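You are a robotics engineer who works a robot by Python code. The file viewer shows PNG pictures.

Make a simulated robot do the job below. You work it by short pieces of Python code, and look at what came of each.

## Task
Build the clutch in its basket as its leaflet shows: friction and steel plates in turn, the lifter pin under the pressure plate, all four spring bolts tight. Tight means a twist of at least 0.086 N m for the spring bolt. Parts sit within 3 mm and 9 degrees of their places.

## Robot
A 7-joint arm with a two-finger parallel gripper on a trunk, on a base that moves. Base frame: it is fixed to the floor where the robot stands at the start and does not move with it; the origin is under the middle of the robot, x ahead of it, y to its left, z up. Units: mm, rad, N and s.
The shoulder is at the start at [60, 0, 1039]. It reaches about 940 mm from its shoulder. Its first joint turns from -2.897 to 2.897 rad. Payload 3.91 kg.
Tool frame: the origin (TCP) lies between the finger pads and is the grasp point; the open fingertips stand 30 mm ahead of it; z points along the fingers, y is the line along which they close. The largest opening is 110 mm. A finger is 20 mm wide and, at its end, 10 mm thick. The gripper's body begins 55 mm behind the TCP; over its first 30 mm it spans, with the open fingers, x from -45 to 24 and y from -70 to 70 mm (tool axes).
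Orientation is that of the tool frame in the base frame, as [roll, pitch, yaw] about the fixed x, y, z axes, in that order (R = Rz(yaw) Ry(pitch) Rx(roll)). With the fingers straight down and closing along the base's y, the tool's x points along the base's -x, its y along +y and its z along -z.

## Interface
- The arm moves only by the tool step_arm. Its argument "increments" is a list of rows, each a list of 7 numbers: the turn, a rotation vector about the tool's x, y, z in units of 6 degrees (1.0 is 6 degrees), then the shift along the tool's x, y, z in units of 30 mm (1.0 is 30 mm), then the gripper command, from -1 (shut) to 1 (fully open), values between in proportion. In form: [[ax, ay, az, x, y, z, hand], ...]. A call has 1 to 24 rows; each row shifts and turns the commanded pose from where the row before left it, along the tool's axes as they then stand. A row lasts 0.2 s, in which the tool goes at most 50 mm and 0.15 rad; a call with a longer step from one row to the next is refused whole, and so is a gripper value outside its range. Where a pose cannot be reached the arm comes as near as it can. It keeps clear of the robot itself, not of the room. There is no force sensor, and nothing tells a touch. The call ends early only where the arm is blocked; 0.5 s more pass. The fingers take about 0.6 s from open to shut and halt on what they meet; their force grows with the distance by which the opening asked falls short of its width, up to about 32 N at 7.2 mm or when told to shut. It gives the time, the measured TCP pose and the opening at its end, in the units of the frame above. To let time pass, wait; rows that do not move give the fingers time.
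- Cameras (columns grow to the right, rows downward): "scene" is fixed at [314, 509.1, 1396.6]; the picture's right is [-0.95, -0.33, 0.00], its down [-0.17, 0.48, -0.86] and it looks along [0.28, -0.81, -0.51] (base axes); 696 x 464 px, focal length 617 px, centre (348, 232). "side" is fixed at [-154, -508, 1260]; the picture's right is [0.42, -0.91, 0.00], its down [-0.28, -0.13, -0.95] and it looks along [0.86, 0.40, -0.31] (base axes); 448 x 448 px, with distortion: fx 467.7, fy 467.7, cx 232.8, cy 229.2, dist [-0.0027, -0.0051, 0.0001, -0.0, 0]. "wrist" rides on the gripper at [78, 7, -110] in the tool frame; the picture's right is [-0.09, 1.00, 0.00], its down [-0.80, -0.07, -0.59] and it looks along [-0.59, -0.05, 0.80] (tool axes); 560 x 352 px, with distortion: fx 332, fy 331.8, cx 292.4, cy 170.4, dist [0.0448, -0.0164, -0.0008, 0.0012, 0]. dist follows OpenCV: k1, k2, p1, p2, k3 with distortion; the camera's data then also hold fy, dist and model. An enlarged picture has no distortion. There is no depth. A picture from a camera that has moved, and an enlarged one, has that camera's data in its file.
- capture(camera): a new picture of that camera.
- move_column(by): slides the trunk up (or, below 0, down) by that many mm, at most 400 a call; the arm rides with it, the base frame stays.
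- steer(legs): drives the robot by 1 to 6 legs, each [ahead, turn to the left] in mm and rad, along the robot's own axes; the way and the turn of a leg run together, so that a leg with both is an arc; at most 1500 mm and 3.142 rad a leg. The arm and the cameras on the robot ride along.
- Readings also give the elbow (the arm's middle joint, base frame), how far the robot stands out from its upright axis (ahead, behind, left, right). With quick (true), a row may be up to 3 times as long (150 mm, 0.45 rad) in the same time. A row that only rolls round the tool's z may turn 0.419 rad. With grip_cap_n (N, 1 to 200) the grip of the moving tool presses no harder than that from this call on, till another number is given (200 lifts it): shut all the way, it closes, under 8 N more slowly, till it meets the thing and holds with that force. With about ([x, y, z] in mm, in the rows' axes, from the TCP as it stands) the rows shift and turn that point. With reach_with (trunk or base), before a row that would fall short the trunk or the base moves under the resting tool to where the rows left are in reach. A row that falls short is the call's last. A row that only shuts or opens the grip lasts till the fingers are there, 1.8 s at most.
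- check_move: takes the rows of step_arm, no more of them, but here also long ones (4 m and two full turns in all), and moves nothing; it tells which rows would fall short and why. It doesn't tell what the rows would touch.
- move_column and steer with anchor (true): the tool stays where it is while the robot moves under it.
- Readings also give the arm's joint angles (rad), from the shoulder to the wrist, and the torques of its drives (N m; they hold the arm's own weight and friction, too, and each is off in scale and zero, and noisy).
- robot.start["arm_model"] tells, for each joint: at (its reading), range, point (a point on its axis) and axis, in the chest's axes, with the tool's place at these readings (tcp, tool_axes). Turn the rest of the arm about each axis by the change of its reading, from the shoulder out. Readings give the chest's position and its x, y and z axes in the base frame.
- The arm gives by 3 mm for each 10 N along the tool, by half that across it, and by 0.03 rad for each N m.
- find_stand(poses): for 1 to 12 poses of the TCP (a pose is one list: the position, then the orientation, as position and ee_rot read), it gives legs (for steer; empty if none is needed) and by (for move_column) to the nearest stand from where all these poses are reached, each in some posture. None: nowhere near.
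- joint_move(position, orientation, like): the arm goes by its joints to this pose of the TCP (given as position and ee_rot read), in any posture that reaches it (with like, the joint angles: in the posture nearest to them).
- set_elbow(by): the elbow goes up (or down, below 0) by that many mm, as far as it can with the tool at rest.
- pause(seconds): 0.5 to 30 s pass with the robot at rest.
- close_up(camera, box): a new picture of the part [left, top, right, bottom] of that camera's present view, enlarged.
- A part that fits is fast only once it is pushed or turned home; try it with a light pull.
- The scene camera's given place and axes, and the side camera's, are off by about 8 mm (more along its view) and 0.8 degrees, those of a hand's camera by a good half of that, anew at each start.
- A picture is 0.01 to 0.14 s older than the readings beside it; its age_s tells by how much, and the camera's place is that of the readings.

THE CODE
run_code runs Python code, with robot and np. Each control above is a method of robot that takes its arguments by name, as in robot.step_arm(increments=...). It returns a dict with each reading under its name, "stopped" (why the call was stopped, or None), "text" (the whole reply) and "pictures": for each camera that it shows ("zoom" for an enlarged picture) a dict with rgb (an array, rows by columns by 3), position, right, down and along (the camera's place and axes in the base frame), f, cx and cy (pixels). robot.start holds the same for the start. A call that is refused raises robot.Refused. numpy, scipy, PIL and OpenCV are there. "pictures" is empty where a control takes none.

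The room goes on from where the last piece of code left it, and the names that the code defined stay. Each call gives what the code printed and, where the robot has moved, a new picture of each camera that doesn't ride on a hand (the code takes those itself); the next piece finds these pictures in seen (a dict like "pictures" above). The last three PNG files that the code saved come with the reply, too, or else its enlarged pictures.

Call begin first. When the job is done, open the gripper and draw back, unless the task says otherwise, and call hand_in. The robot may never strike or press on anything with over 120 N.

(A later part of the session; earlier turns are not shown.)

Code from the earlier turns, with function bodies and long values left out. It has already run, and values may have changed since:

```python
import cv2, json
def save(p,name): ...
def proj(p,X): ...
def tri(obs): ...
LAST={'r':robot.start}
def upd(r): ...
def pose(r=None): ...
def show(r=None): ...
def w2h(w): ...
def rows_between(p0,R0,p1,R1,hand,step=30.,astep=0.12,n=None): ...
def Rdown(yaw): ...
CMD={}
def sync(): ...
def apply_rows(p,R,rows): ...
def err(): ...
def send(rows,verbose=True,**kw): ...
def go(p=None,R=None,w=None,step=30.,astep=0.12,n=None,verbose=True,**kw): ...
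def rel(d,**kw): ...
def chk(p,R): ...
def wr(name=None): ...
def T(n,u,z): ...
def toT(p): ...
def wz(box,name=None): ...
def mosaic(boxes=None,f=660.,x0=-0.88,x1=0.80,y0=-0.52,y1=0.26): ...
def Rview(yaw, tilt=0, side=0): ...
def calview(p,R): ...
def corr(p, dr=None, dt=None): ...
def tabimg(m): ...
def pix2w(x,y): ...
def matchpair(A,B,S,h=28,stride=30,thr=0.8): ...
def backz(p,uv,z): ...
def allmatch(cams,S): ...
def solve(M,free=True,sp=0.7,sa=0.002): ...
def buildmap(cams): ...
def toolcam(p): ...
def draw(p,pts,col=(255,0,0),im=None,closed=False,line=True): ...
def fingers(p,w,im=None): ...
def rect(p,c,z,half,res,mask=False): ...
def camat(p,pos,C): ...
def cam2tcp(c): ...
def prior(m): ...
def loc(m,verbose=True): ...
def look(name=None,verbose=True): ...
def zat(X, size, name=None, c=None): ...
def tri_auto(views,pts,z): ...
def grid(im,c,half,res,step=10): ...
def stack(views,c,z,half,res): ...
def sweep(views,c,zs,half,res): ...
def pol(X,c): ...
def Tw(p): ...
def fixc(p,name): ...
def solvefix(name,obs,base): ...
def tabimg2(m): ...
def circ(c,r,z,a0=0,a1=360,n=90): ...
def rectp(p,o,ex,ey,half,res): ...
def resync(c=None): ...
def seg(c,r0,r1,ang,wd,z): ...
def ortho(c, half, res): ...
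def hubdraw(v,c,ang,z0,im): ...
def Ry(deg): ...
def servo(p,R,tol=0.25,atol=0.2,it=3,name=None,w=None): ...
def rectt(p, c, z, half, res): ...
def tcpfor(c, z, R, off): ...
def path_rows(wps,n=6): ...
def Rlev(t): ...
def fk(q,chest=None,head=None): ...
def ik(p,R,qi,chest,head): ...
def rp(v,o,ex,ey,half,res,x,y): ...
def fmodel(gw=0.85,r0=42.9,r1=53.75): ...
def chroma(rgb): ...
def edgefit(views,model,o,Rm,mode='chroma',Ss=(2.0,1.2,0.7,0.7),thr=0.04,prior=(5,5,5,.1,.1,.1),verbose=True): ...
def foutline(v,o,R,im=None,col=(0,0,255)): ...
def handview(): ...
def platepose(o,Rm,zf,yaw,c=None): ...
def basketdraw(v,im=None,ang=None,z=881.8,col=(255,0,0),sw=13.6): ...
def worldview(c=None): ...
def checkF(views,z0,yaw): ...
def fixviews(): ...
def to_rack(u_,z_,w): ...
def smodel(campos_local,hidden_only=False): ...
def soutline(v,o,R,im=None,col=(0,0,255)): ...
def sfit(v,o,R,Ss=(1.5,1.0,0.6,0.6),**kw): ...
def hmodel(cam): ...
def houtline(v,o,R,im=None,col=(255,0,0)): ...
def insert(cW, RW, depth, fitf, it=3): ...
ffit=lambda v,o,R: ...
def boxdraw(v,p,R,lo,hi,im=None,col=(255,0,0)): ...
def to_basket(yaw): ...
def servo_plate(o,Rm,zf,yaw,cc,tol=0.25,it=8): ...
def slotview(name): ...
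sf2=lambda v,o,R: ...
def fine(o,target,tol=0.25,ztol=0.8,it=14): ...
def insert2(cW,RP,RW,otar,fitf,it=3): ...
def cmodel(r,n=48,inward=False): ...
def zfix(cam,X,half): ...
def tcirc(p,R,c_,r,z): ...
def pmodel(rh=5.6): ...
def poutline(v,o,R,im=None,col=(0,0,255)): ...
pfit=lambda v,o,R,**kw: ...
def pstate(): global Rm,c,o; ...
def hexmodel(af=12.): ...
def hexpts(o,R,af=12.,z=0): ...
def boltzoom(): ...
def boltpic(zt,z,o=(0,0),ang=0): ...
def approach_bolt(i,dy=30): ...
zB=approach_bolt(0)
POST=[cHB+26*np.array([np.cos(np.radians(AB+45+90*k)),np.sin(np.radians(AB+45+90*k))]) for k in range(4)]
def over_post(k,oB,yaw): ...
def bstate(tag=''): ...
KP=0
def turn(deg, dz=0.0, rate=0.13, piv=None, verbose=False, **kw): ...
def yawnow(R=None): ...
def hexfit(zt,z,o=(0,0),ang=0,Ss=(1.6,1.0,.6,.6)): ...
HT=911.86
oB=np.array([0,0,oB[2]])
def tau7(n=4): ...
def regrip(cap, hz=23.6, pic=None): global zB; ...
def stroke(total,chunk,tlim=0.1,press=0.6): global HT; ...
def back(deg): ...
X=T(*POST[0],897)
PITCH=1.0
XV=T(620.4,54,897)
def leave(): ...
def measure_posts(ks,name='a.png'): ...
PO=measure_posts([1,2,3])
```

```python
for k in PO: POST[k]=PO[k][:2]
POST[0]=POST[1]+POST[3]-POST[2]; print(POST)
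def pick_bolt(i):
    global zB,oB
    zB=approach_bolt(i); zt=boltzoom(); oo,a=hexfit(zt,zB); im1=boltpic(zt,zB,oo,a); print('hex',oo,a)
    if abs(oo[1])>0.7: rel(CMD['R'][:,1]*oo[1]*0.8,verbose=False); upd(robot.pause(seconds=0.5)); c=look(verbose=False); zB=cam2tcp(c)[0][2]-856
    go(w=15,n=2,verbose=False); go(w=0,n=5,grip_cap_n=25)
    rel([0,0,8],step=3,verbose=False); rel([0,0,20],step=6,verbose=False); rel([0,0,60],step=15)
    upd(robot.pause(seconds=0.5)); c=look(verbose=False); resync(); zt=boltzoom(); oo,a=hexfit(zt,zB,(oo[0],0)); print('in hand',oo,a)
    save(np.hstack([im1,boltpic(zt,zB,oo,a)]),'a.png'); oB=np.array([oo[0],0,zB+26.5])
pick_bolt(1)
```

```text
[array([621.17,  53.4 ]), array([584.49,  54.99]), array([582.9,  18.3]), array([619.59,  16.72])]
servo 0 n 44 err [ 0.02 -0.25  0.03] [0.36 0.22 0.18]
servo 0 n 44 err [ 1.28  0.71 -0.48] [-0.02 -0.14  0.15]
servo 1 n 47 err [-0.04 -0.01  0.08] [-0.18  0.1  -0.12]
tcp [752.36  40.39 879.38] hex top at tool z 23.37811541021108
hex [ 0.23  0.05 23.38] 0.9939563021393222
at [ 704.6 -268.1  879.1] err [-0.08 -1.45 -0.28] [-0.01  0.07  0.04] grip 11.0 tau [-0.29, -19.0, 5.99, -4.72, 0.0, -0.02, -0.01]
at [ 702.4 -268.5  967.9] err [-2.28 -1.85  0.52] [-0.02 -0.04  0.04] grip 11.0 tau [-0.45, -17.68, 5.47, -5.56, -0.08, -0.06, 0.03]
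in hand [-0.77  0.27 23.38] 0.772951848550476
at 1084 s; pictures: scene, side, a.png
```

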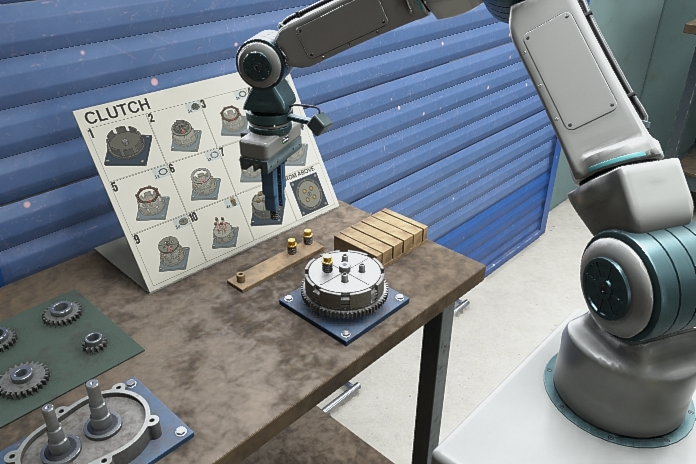

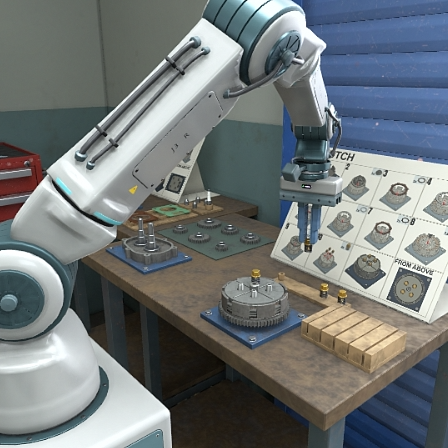

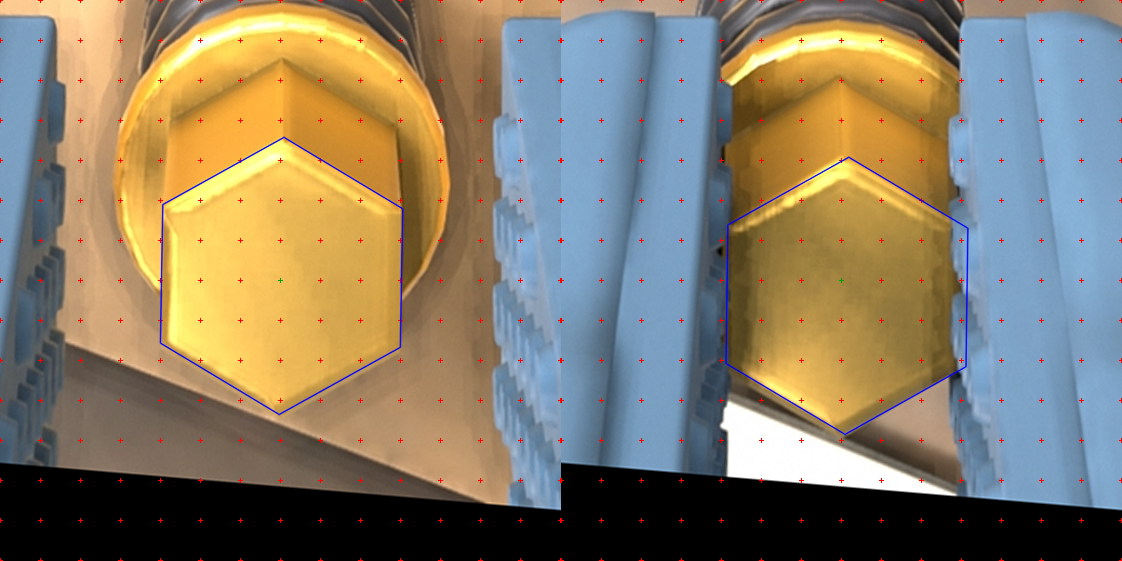

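```python
def lower_bolt():
    c=LAST['cam']
    for k in range(14):
        p,R=cam2tcp(c); d=toT(p+R@oB)[:2]-POST[KP]
        corr_=-d*0.6 if np.hypot(*d)>0.35 else np.zeros(2)
        rel(T(corr_[0],corr_[1],-1.6),step=1.0,verbose=False); t=bstate(k); c=LAST['cam']
        if t[2]-CMD['p'][2]>2.6: break
    return t
KP=2; c=over_post(KP,oB,130); t=lower_bolt()
XV=T(602,36,897)
def twoviews(name,half=30): save(np.hstack([zfix('scene',XV,half)['rgb'][:448],zfix('side',XV,half*0.85)['rgb']]),name)
twoviews('b.png'); save(boltpic(boltzoom(),zB,oB),'a.png')
```

```text
plate err [-1.42  2.98 -0.23] [ 0.25 -0.   -0.42] n 209
plate err [-0.43  0.6  -0.38] [ 0.25 -0.    0.09] n 240
plate err [ 0.48 -0.9   0.04] [-0.44  0.01  0.08] n 212
plate err [ 1.44 -0.13 -0.12] [-0.12 -0.33  0.11] n 214
err [ 1.44 -0.13  0.08] 214
err [ 0.1  -0.02  0.  ] 190
0 tcp [583.27  17.7  945.3 ] d [ 0.16 -0.11] hex top 921.92 lag 0.72 tau [-0.44, -11.45, 6.94, -4.08, -0.1, -0.08, 0.02] w 11.0 n 221
1 tcp [583.32  17.69 943.7 ] d [ 0.18 -0.14] hex top 920.32 lag 0.72 tau [-0.69, -11.12, 6.76, -3.82, -0.1, -0.09, 0.03] w 11.0 n 209
2 tcp [583.35  17.63 941.99] d [ 0.23 -0.19] hex top 918.62 lag 0.61 tau [-0.75, -11.18, 6.76, -3.99, -0.08, -0.08, 0.03] w 11.0 n 194
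3 tcp [583.44  17.73 940.48] d [ 0.31 -0.08] hex top 917.10 lag 0.69 tau [-0.76, -11.57, 6.72, -3.91, -0.11, -0.08, 0.04] w 11.0 n 206
4 tcp [583.41  17.86 938.41] d [0.3  0.03] hex top 915.03 lag 0.22 tau [-0.89, -11.7, 7.02, -4.07, -0.05, 0.01, 0.03] w 11.0 n 190
5 tcp [583.16  17.77 937.5 ] d [ 0.05 -0.04] hex top 914.12 lag 0.92 tau [0.23, -11.36, 7.31, -4.09, 0.13, 0.09, -0.07] w 11.0 n 191
6 tcp [582.86  17.42 936.7 ] d [-0.3  -0.43] hex top 913.32 lag 1.72 tau [-1.19, -10.89, 6.79, -4.23, 0.01, -0.46, 0.03] w 11.0 n 175
7 tcp [583.03  17.56 936.6 ] d [-0.13 -0.32] hex top 913.23 lag 3.22 tau [-2.29, -10.34, 5.7, -2.41, 0.19, -0.96, 0.03] w 11.0 n 185
at 1098 s; pictures: scene, side, b.png, a.png
```

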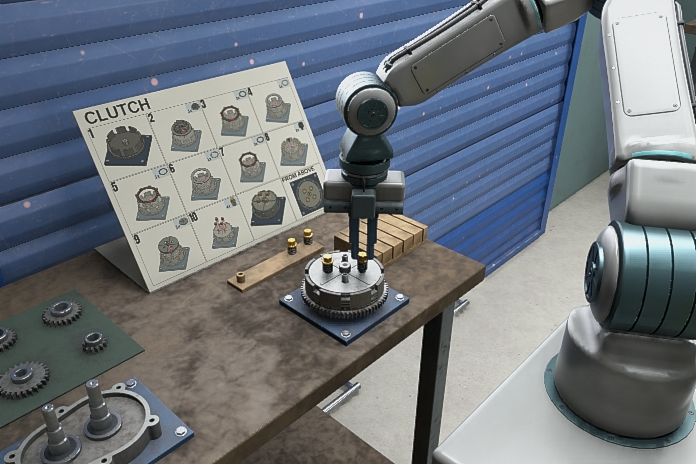

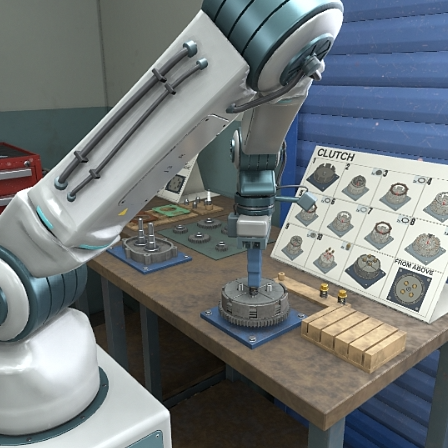

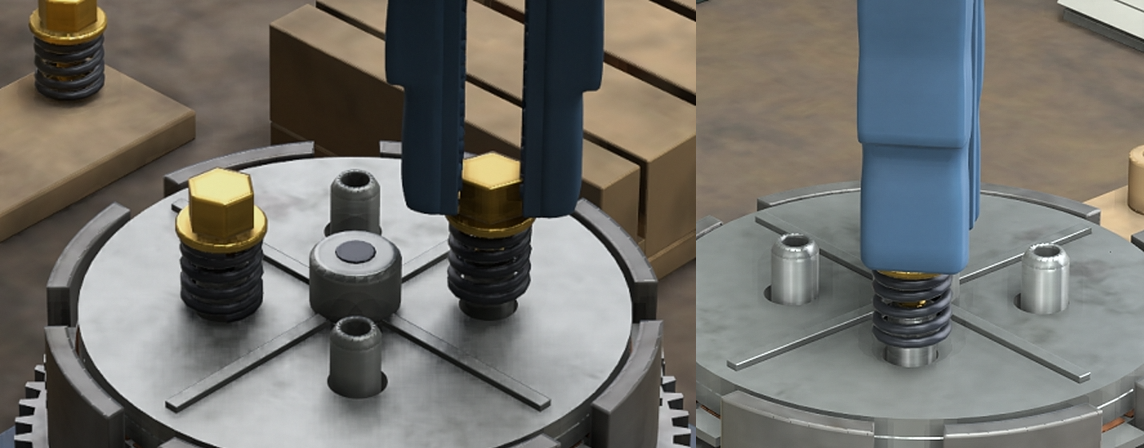

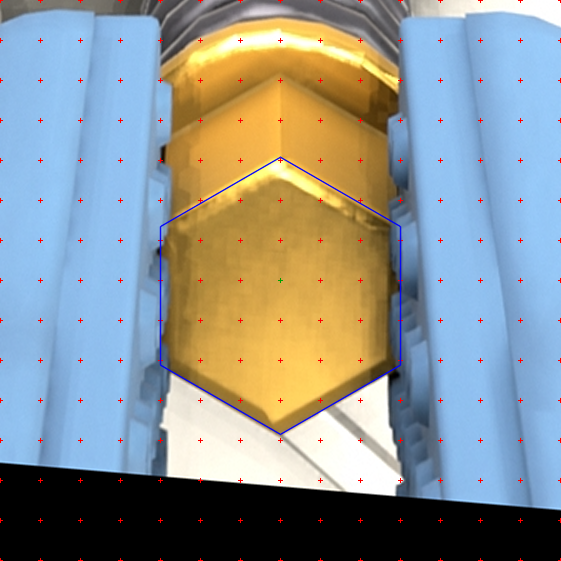

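```python
def first_stroke():
    global HT,oB
    rel([0,0,0.8],verbose=False)
    for k in range(4):
        turn(60,-0.17); t=bstate('yaw %.1f'%yawnow())
    HT=t[2]-zB; rel([0,0,1.4],verbose=False); oB=np.array([0,0,oB[2]])
TOT={0:1455}
first_stroke(); TOT[KP]=240
back(240); regrip(12,pic='a.png'); TOT[KP]+=stroke(240,60)
twoviews('b.png')
```

```text
yaw 70.0 tcp [581.56  18.15 936.27] d [-0.85  0.49] hex top 912.90 lag 2.26 tau [-0.51, -10.52, 4.31, -4.07, -0.09, 0.02, -0.06] w 11.0 n 89
yaw 9.7 tcp [581.89  18.64 935.83] d [-0.32  0.41] hex top 912.45 lag 1.99 tau [-0.59, -10.08, 2.69, -4.24, -0.01, -0.07, -0.02] w 11.0 n 145
yaw -50.1 tcp [582.47  19.04 935.75] d [-0.07  0.2 ] hex top 912.37 lag 2.08 tau [-0.35, -10.58, 1.54, -4.33, 0.03, -0.05, 0.0] w 11.0 n 176
yaw -110.2 tcp [584.08  20.31 934.67] d [1.06 1.36] hex top 911.29 lag 1.17 tau [0.25, -11.01, 0.86, -3.52, -0.14, 0.24, -0.07] w 11.0 n 19
regrip: off [-0.53 -0.12  0.59] hex [-0.66  1.15] ang 0.2 axis seen [582.15  18.21]
   turned 60 yaw 69.9 z 933.4 tau7 -0.063 w 11.5
   turned 120 yaw 9.9 z 933.2 tau7 -0.060 w 11.5
   turned 180 yaw -50.0 z 933.0 tau7 -0.080 w 11.5
   turned 240 yaw -110.3 z 933.5 tau7 -0.043 w 11.5
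   hex top 910.79 tcp [583.46  17.84 933.8 ] n 21
at 1134 s; pictures: scene, side, a.png, b.png
```

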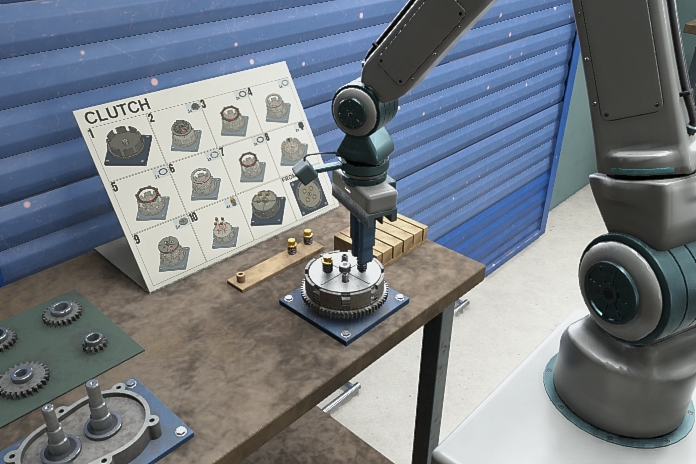

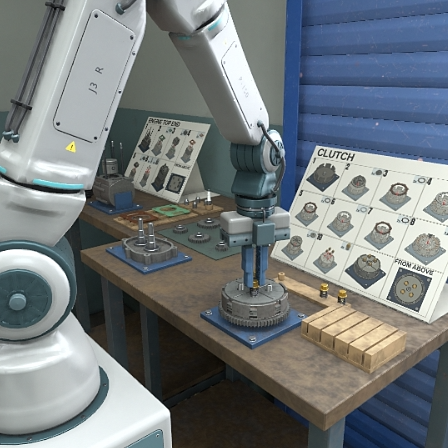

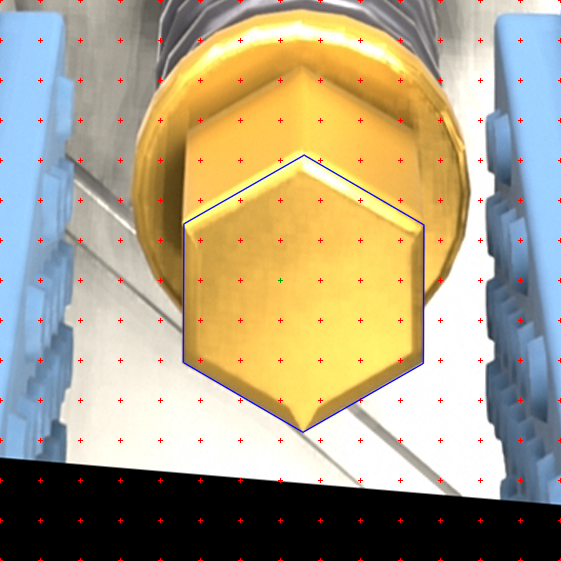

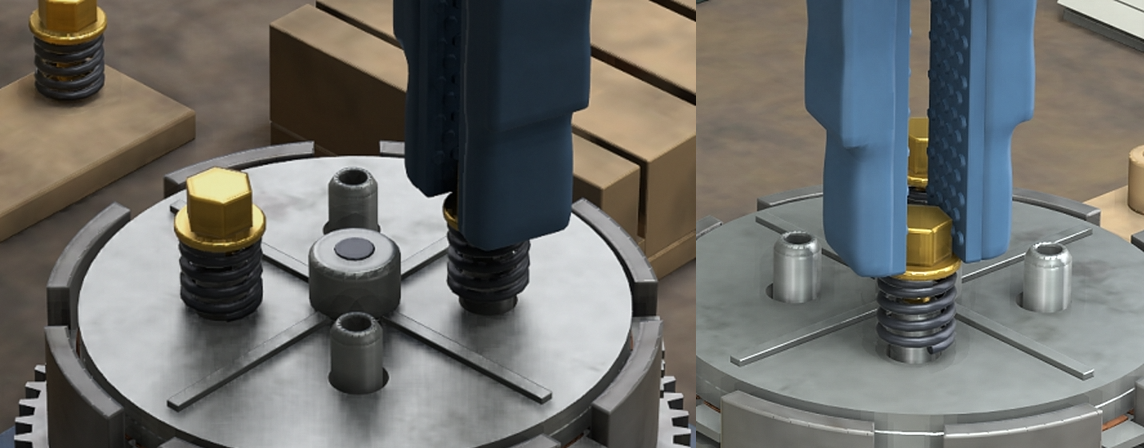

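```python
A0=(zfix('scene',XV,30),zfix('side',XV,25.5))
show(); print(err())
go(w=21,n=6); A1=(zfix('scene',XV,30),zfix('side',XV,25.5))
rel([0,0,25],step=8); go(T(590,25,990),Ry(0),verbose=False); A2=(zfix('scene',XV,30),zfix('side',XV,25.5))
save(np.vstack([np.hstack([a['rgb'][:448],b['rgb']]) for a,b in (A0,A1,A2)]),'a.png')
```

```text
t 1133.8 pos [541.7, -220.0, 933.5] rot [-3.137, 0.0, 0.801] grip 11.5 stopped None
  q [0.367, 0.307, 0.469, 2.208, -0.218, 0.672, 2.176] tau [0.43, -13.24, 1.1, -5.51, -0.16, 0.36, -0.04] elbow [301.1, -173.4, 1392.8] base [127.0, -58.1, -0.417] chest [128.7, -58.2, 1038.9]
(array([ 0.45, -1.41,  0.47]), array([ 0.16,  0.28, -0.31]))
at [ 541.4 -219.1  935.1] err [ 0.15 -0.51  2.07] [-0.29  0.14 -0.25] grip 21.1 tau [-0.22, -11.62, 1.53, -5.14, 0.02, -0.02, 0.0]
at [ 541.9 -220.   959.8] err [ 0.65 -1.41  1.77] [-0.29  0.14 -0.37] grip 21.1 tau [-0.24, -10.92, 1.53, -5.7, 0.06, 0.05, -0.05]
at 1141 s; pictures: scene, side, a.png
```

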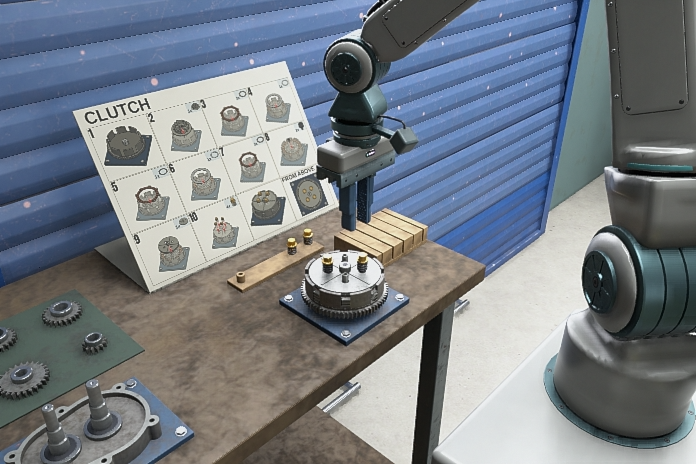

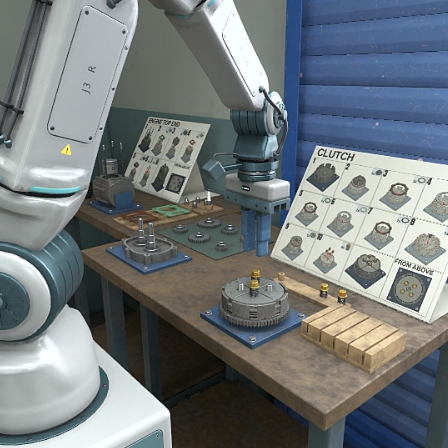

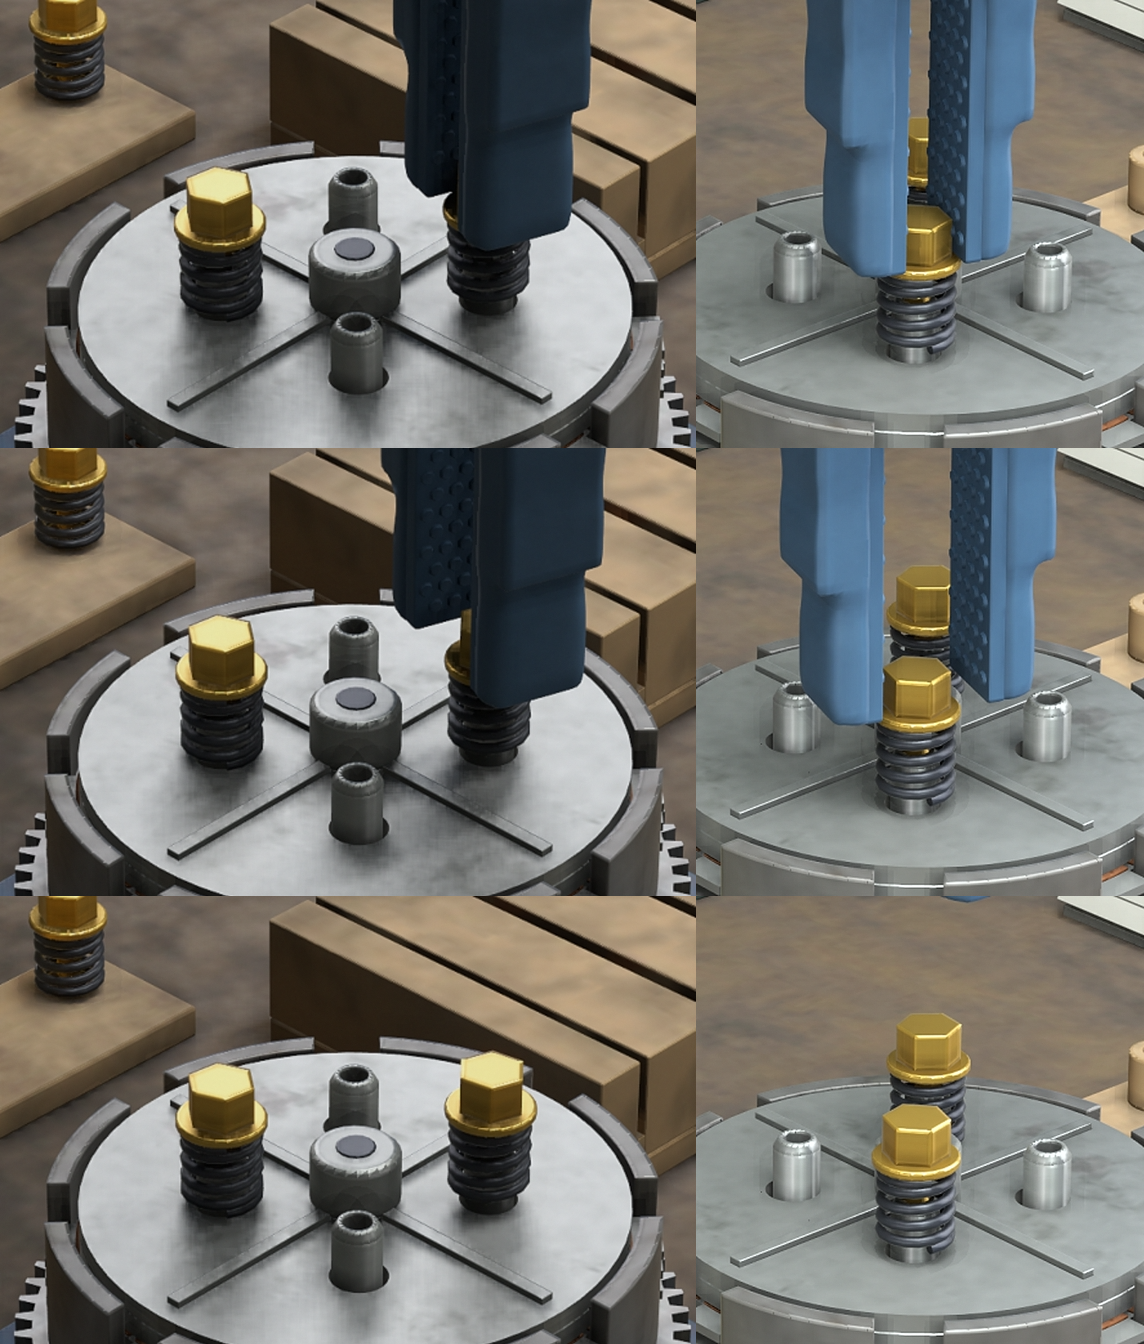

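```python
a,b=A2
for nm,(s1,s2) in {'b0':((221,184),(233,130)),'b2':((492,173),(222,223))}.items():
    X,e=tri([(a,*s1),(b,*s2)]); print(nm,toT(X),e)
upd(robot.pause(seconds=0.5)); c=look(); resync()
def measure_heads(ks,zs,name='a.png',yaws=(0,75)):
    V=[]
    for yaw in yaws:
        go(T(602,36,985),Ry(yaw),w=70,verbose=False); upd(robot.pause(seconds=0.5)); c=look(verbose=False); resync()
        V.append(zat(T(602,36,908),62))
    save(np.vstack([cv2.resize(v['rgb'],None,fx=2,fy=2,interpolation=cv2.INTER_CUBIC) for v in V]),name); return V
V=measure_heads(0,0)
```

```text
b0 [620.56  53.09 908.67] [0.08, 0.08]
b2 [582.91  17.13 911.03] [0.05, 0.05]
loc n 275 res 0.05 dprior [ 0.75  0.76  0.04  0.44  0.36 -0.49] tcpT [591.66  24.69 990.73] -cmd [ 1.66 -0.31  0.73] [-0.18  0.34 -0.43]
at 1146 s; pictures: scene, side, a.png
```

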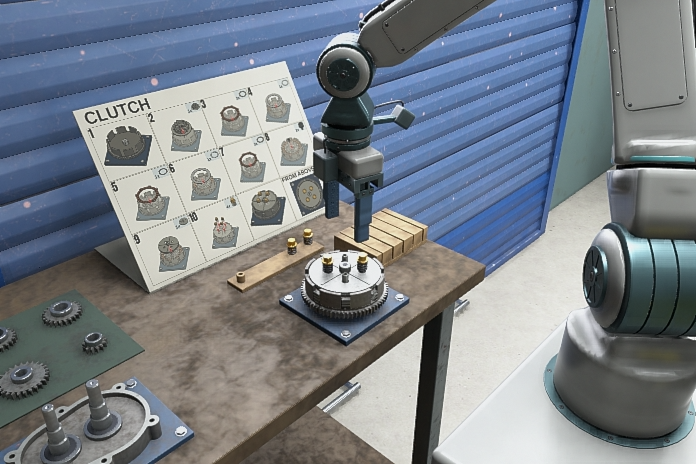

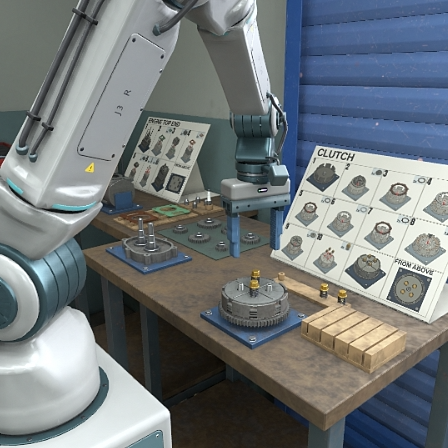

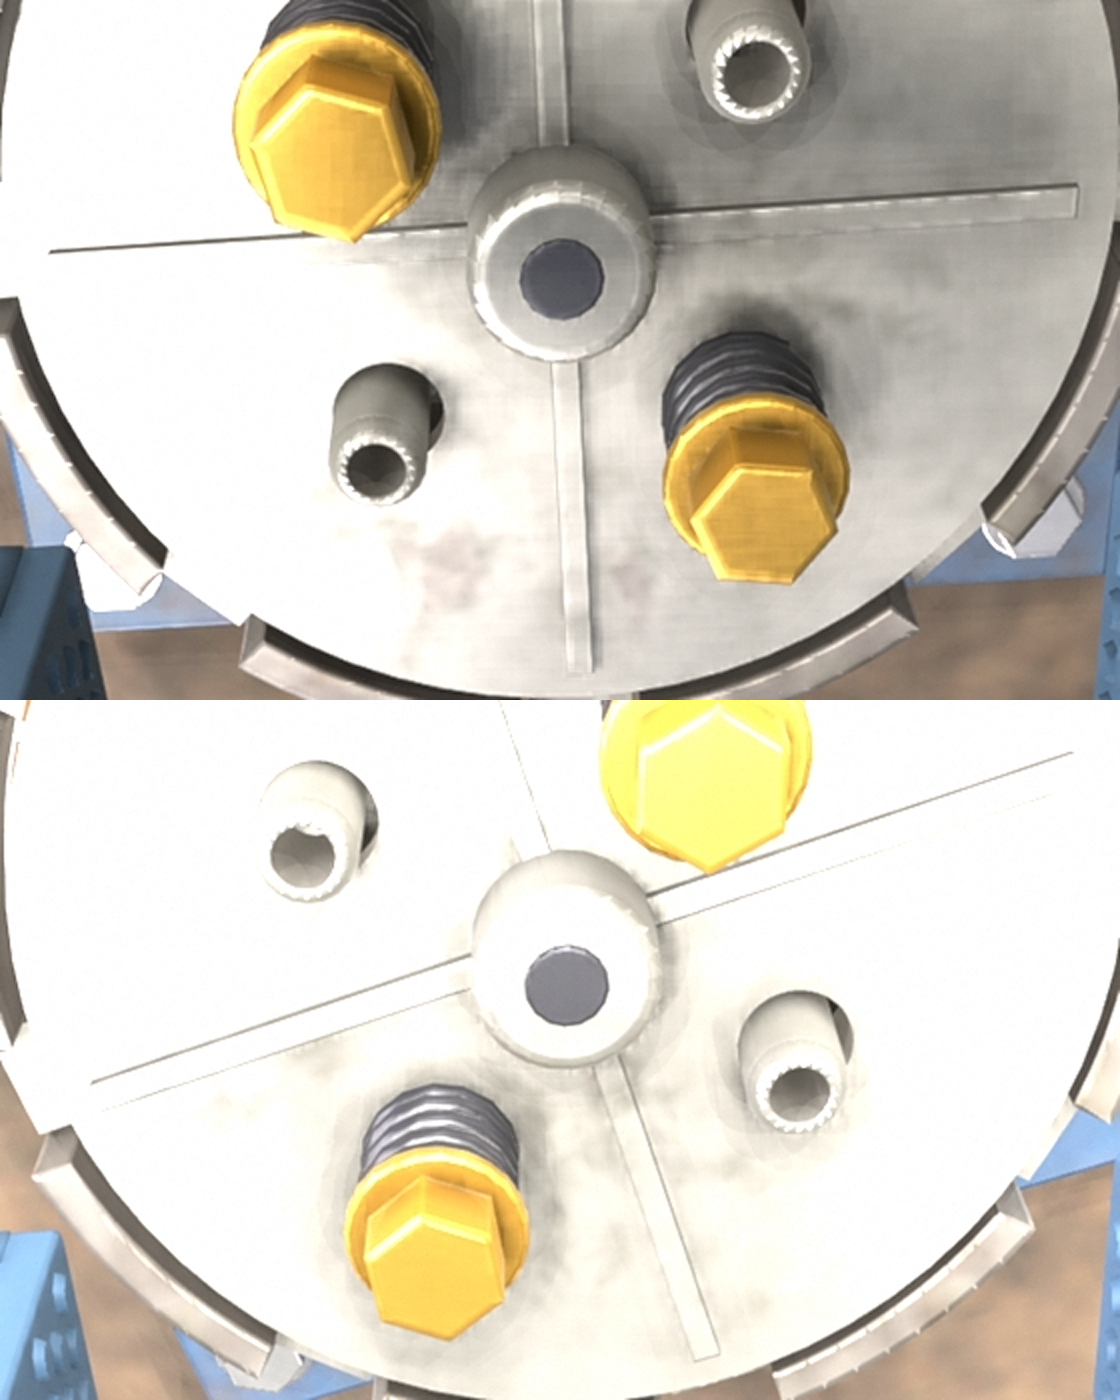

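```python
X2,e=tri([(V[0],166.5,81.5),(V[1],356,45)]); X0,e0=tri([(V[0],382,261.5),(V[1],218,288.5)]); print(toT(X2),e,toT(X0),e0)
def stroke(total,chunk,tlim=0.1,press=1.8,quiet=False):
    global HT
    done=0; rel([0,0,-press],verbose=False); w0=LAST['r']['grip_width']; log=[]; hit=False
    while done<total-1e-6:
        d=min(chunk,total-done); turn(d,-PITCH*d/360); done+=d
        tq=tau7(2); r=LAST['r']; log.append('%d:%.2f/%.1f/%.1f'%(done,tq,r['grip_width'],r['position'][2]))
        if tq>tlim or r['grip_width']>w0+0.55: hit=True; break
    HT-=PITCH*done/360; zt=boltzoom(); LAST['pic']=boltpic(zt,zB); print('   ',' '.join(log),'| RESISTANCE' if hit else '','HT %.2f'%HT)
    rel([0,0,press*0.7],verbose=False)
    return done,hit
def back(deg):
    go(w=21,n=6,verbose=False); rel([0,0,0.8],verbose=False); turn(-deg,rate=0.14)
def rundown(fine_from=1250,maxs=7):
    for s_ in range(maxs):
        regrip(12)
        d,hit=stroke(240,60 if TOT[KP]+240<fine_from else 20); TOT[KP]+=d
        if hit: break
        back(240)
    print('total',TOT[KP])
POST[2]=toT(X2)[:2]; HT=toT(X2)[2]; KP=2
go(T(*POST[KP],HT+45),Ry(130),w=21,verbose=False); c=servo(T(*POST[KP],HT+34),Ry(130),it=1); go(T(*POST[KP],HT+23.8),step=5,verbose=False)
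rundown(maxs=2); twoviews('b.png')
```

```text
[582.98  18.02 910.7 ] [0.03, 0.03] [620.46  53.54 908.77] [0.0, 0.0]
servo 0 n 213 err [-0.72  0.62 -0.34] [0.24 0.02 0.11]
regrip: off [-0.42  0.45  0.24] hex [-0.96  0.36] ang -0.1 axis seen [582.5   18.17]
    60:0.00/11.6/932.8 120:-0.01/11.6/933.5 180:0.01/11.6/933.1 240:-0.01/11.6/932.9  HT 910.03
regrip: off [ 0.05 -0.45 -0.56] hex [0.29 0.35] ang -1.6 axis seen [582.89  18.01]
    60:0.02/11.1/934.2 120:-0.04/11.4/931.7 180:-0.04/11.3/931.5 240:0.00/11.1/933.3  HT 909.37
total 960
at 1199 s; pictures: scene, side, b.png
```

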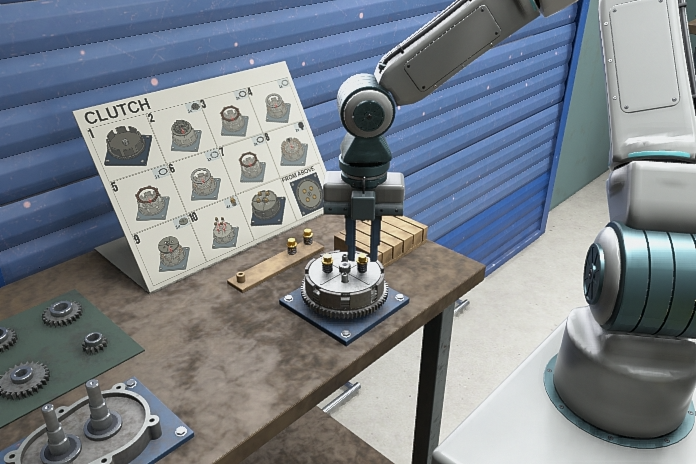

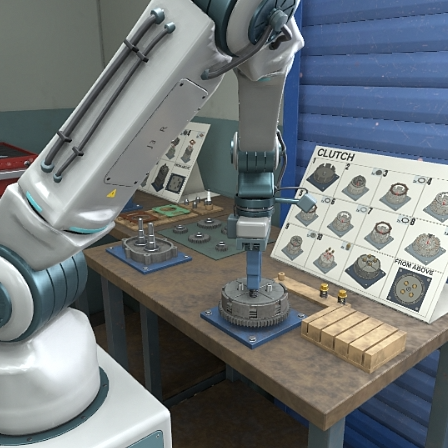

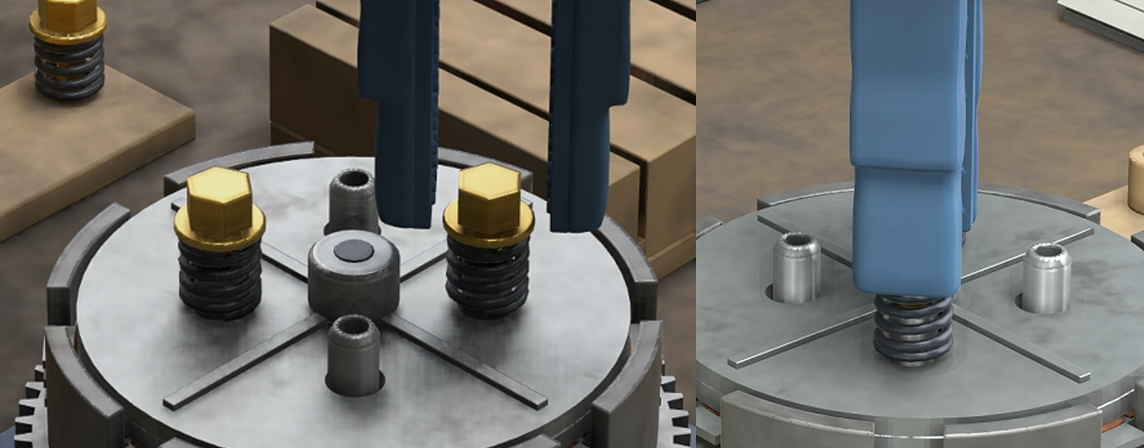

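```python
rundown(fine_from=1000,maxs=3); twoviews('b.png'); save(LAST['pic'],'a.png')
```

```text
regrip: off [-0.39  0.36 -0.  ] hex [-1.32 -0.18] ang -0.7 axis seen [582.63  18.72]
    20:-0.01/11.0/932.1 40:0.01/11.0/932.0 60:-0.01/11.0/931.6 80:0.00/11.0/931.6 100:-0.01/11.0/930.7 120:0.03/11.0/930.5 140:-0.02/11.0/930.5 160:0.01/11.0/930.4 180:-0.02/11.0/932.2 200:-0.05/11.0/932.1 220:-0.01/11.0/932.1 240:-0.03/11.0/931.9  HT 908.70
regrip: off [-0.55  0.06 -0.43] hex [-0.62  0.61] ang -0.2 axis seen [582.57  18.06]
    20:0.01/11.5/932.0 40:0.01/11.5/931.9 60:-0.01/11.5/931.8 80:-0.01/11.5/931.8 100:-0.02/11.5/931.6 120:-0.02/11.5/931.5 140:0.01/11.5/930.9 160:-0.01/11.5/930.9 180:-0.01/11.5/930.9 200:-0.03/11.5/930.8 220:0.05/11.5/930.7 240:0.10/11.2/930.7  HT 908.03
regrip: off [-0.47  0.23 -0.04] hex [-1.22  0.05] ang -0.5 axis seen [582.7   18.55]
    20:0.08/11.7/931.7 40:0.04/12.5/930.3 | RESISTANCE HT 907.92
total 1480
at 1271 s; pictures: scene, side, b.png, a.png
```

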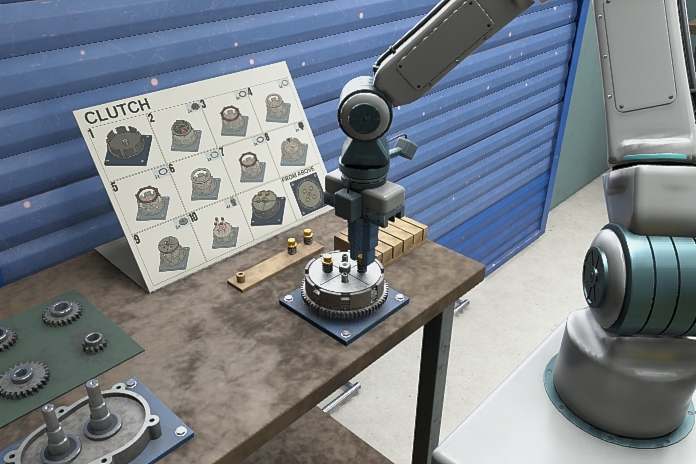

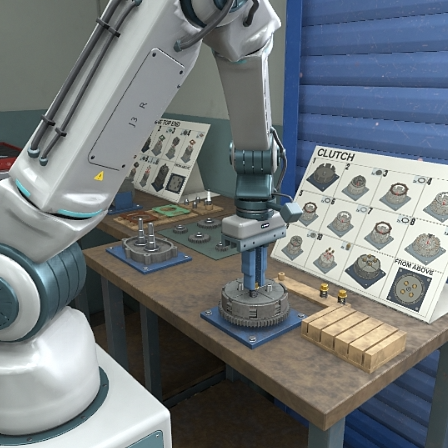

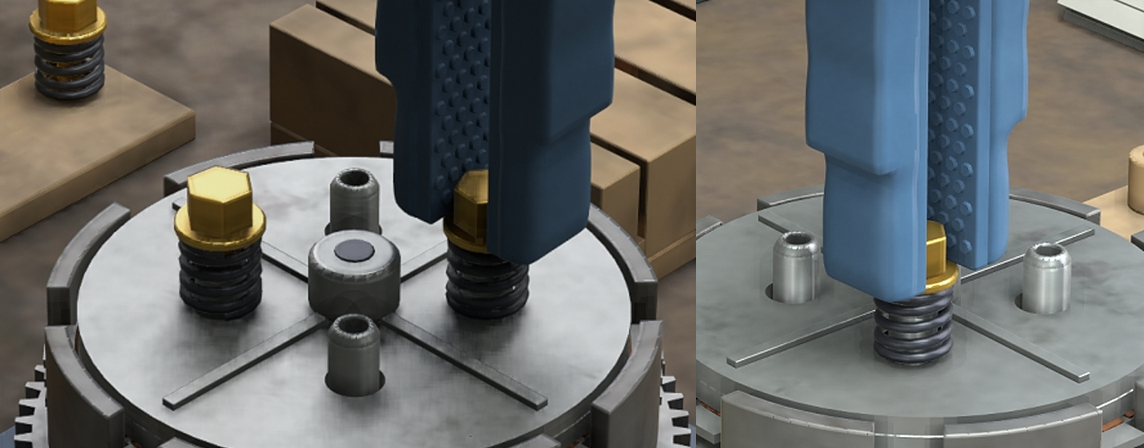

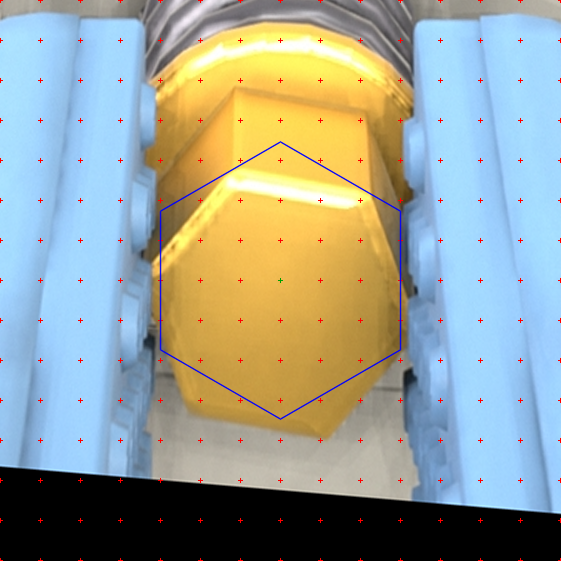

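```python
leave(); PO=measure_posts([1,3],'c.png')
for k in PO: POST[k]=PO[k][:2]
pick_bolt(2)
```

```text
post 1 [584.49  55.06 893.77] [0.   0.08]
post 3 [619.69  16.82 893.9 ] [0.1  0.11]
servo 0 n 35 err [0.6  0.65 0.02] [ 0.02  0.23 -0.02]
servo 0 n 33 err [ 0.74 -0.17 -0.49] [ 0.   -0.49 -0.03]
servo 1 n 34 err [-0.29 -0.16  0.54] [ 0.06  0.24 -0.05]
tcp [759.71  -0.96 879.84] hex top at tool z 23.837512578184032
hex [-0.07  0.11 23.84] 0.7297219260031493
at [ 694.5 -308.3  880.2] err [-0.22 -0.85  0.36] [ 0.06  0.03 -0.02] grip 11.1 tau [-0.26, -19.6, 4.88, -5.14, 0.02, -0.01, 0.0]
at [ 693.  -310.8  968.7] err [-1.72 -3.35  0.86] [ 0.06  0.03 -0.02] grip 11.1 tau [-0.81, -17.99, 4.93, -5.89, 0.03, 0.06, 0.0]
in hand [-0.1  -0.06 23.84] -2.852612727846705
at 1296 s; pictures: scene, side, c.png, a.png
```

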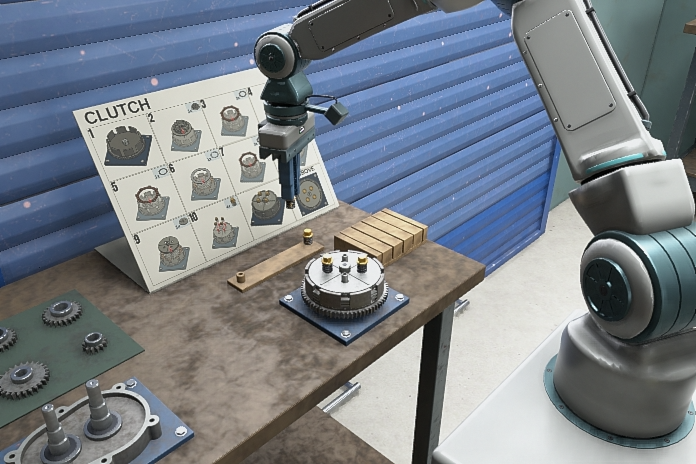

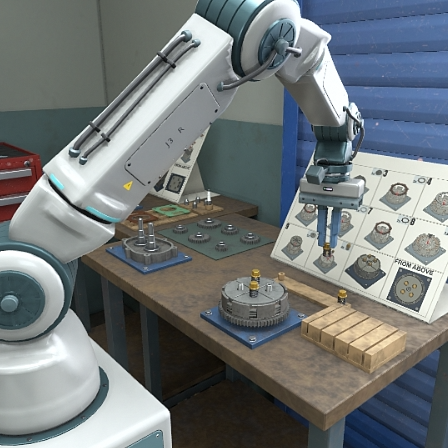

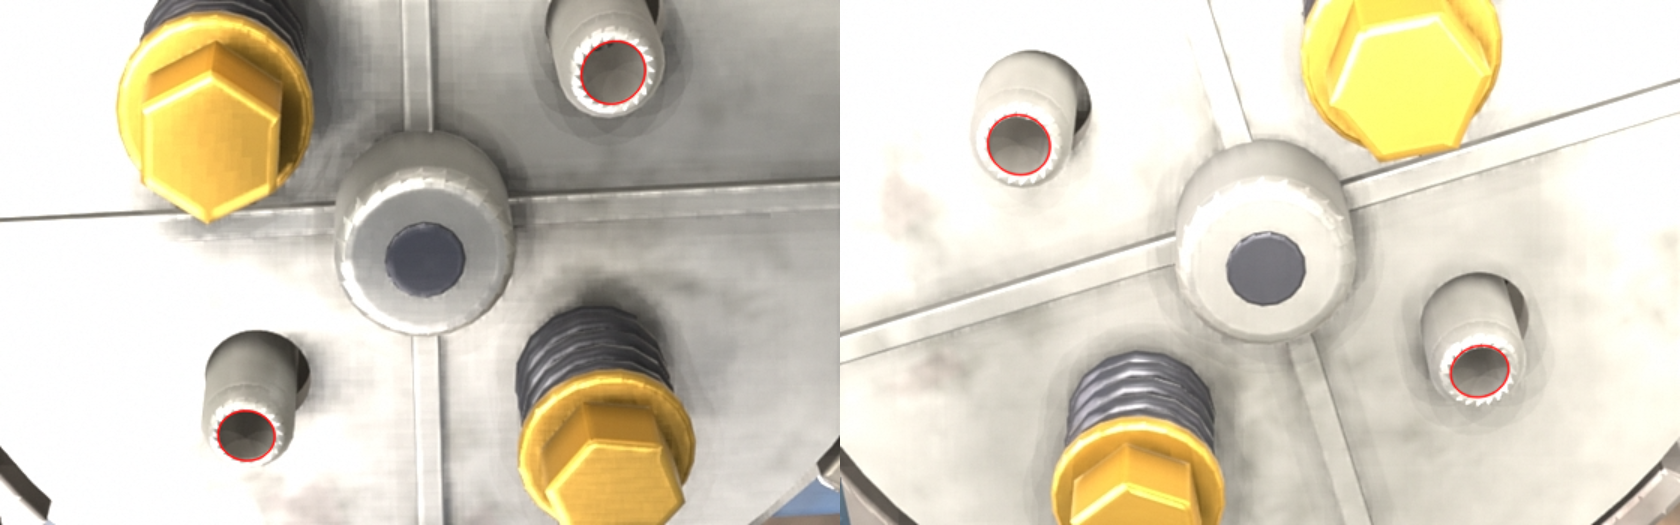

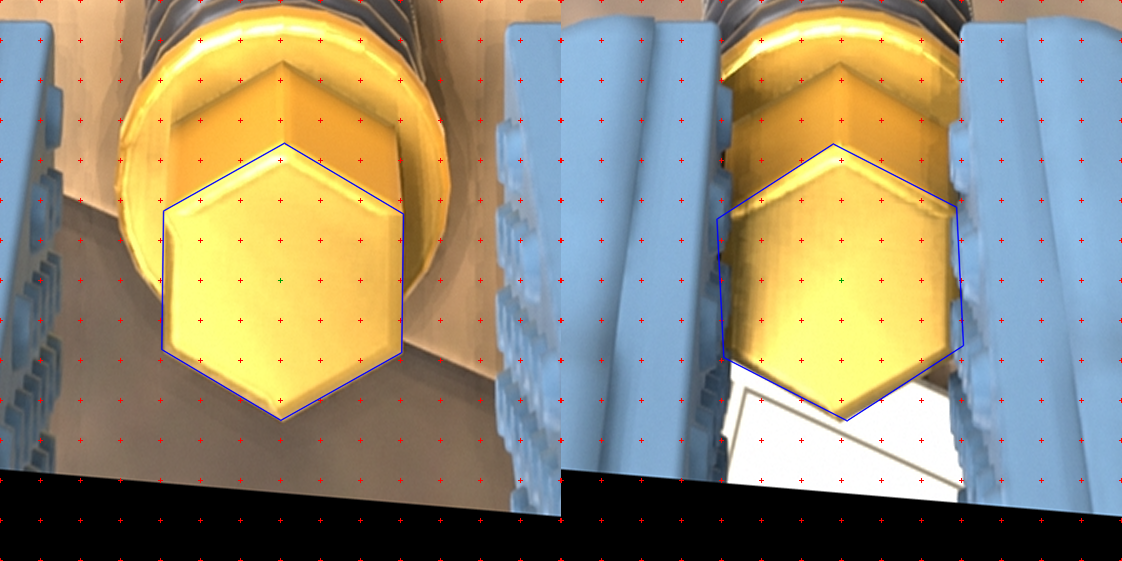

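```python
KP=1; c=over_post(KP,oB,130); t=lower_bolt()
twoviews('b.png'); save(boltpic(boltzoom(),zB,oB),'a.png')
```

```text
plate err [-2.01 -0.04 -1.02] [ 0.09 -0.22 -0.19] n 244
plate err [-1.22  0.68 -0.25] [ 0.1  -0.24 -0.2 ] n 226
plate err [0.61 0.5  0.39] [-0.24  0.13  0.3 ] n 217
plate err [0.59 0.5  0.5 ] [-0.25  0.14  0.3 ] n 229
err [0.59 0.5  0.7 ] 229
err [-0.41 -0.35  0.24] 226
err [-0.39 -0.34  0.26] 237
err [-0.38 -0.34  0.3 ] 211
err [ 0.44  0.32 -0.73] 231
err [-0.27 -0.36 -0.81] 224
err [-0.25 -0.24 -0.17] 237
0 tcp [585.04  54.3  945.57] d [ 0.33 -0.89] hex top 921.73 lag 0.70 tau [-0.38, -11.05, 5.79, -4.71, -0.05, -0.04, -0.03] w 11.1 n 223
1 tcp [584.52  55.55 942.88] d [-0.16  0.34] hex top 919.04 lag -0.39 tau [0.25, -11.56, 6.13, -4.61, 0.08, 0.11, -0.05] w 11.1 n 204
2 tcp [584.43  55.48 942.73] d [-0.23  0.25] hex top 918.89 lag 1.06 tau [-0.89, -11.29, 5.86, -4.01, 0.03, -0.1, 0.05] w 11.1 n 221
3 tcp [584.58  55.36 941.16] d [-0.09  0.12] hex top 917.32 lag 1.09 tau [-0.33, -10.72, 5.9, -4.4, 0.05, -0.02, -0.02] w 11.1 n 223
4 tcp [584.77  55.23 938.39] d [ 0.09 -0.  ] hex top 914.55 lag -0.08 tau [0.23, -11.68, 6.19, -4.63, 0.09, 0.12, -0.06] w 11.1 n 222
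5 tcp [584.71  55.   937.37] d [ 0.03 -0.21] hex top 913.53 lag 0.50 tau [-0.66, -11.34, 5.66, -4.21, -0.13, -0.18, 0.0] w 11.1 n 227
6 tcp [584.64  55.01 937.38] d [ 0.02 -0.22] hex top 913.54 lag 2.11 tau [-0.19, -11.31, 5.27, -3.98, -0.09, -0.11, 0.01] w 11.1 n 213
7 tcp [584.5   55.17 937.13] d [-0.08 -0.06] hex top 913.29 lag 3.46 tau [0.01, -10.18, 5.09, -3.62, -0.02, -0.04, -0.04] w 11.1 n 220
at 1314 s; pictures: scene, side, b.png, a.png
```

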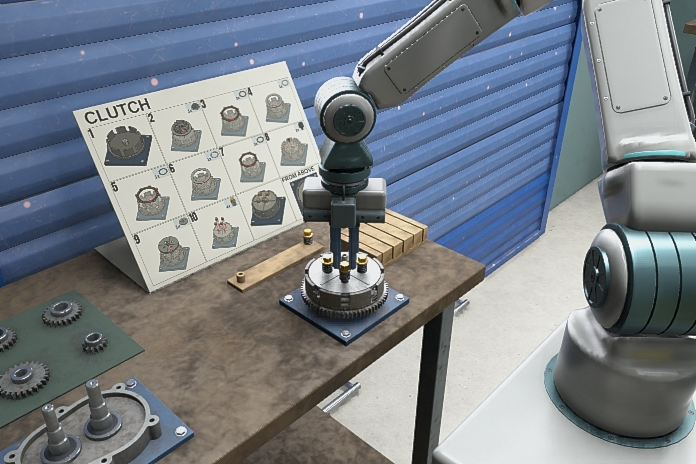

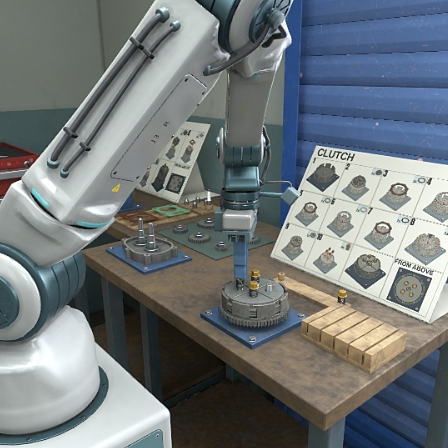

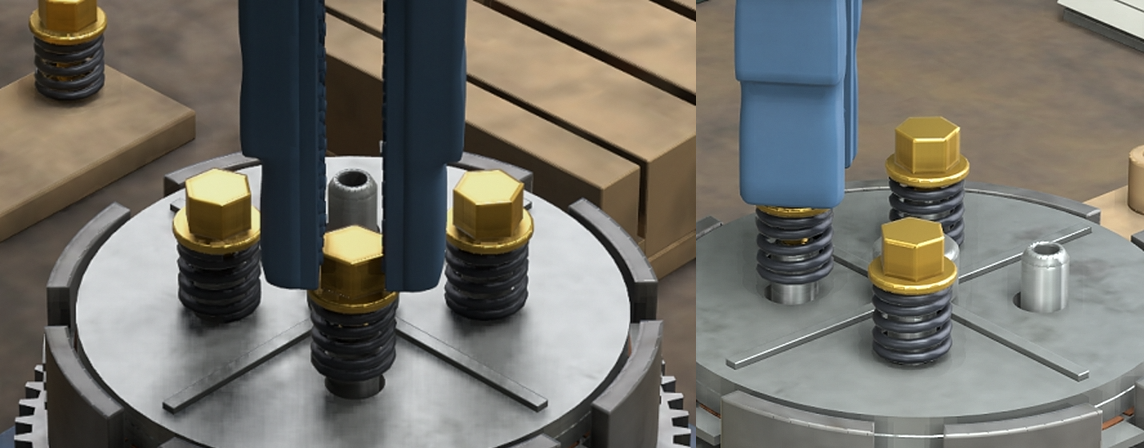

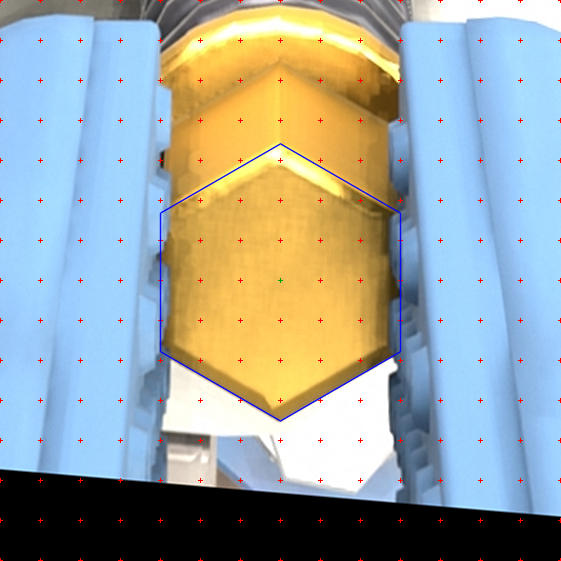

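```python
first_stroke(); TOT[KP]=240; HT=912.0
back(240); rundown(maxs=2); twoviews('b.png'); save(LAST['pic'],'a.png')
```

```text
yaw 70.2 tcp [584.43  55.24 936.86] d [-0.22  0.22] hex top 913.02 lag 2.56 tau [-1.01, -9.24, 3.45, -5.1, -0.11, -0.67, 0.03] w 11.1 n 102
yaw 10.0 tcp [584.87  55.36 936.57] d [-0.13  0.34] hex top 912.73 lag 2.44 tau [1.11, -10.75, 1.63, -5.35, -0.47, -0.39, -0.02] w 11.1 n 238
yaw -49.8 tcp [585.01  55.26 936.5 ] d [0.12 0.24] hex top 912.66 lag 2.55 tau [0.75, -11.39, 0.15, -5.42, -0.43, -0.56, -0.05] w 11.1 n 204
yaw -109.8 tcp [585.46  55.76 935.32] d [0.64 0.53] hex top 911.48 lag 1.53 tau [0.29, -10.27, 0.28, -4.67, -0.16, -0.45, -0.07] w 11.1 n 38
regrip: off [ 0.    0.43 -0.51] hex [-0.12  0.01] ang -0.6 axis seen [584.31  54.82]
    60:-0.01/11.5/935.0 120:-0.05/11.5/934.8 180:-0.01/11.5/934.6 240:-0.07/11.5/935.0  HT 911.33
regrip: off [-0.27 -0.17  0.36] hex [-0.11  0.46] ang 0.4 axis seen [584.35  55.08]
    60:0.03/11.1/934.1 120:-0.03/11.1/934.2 180:-0.01/11.1/933.9 240:-0.01/11.1/933.3  HT 910.67
total 720
at 1385 s; pictures: scene, side, b.png, a.png
```

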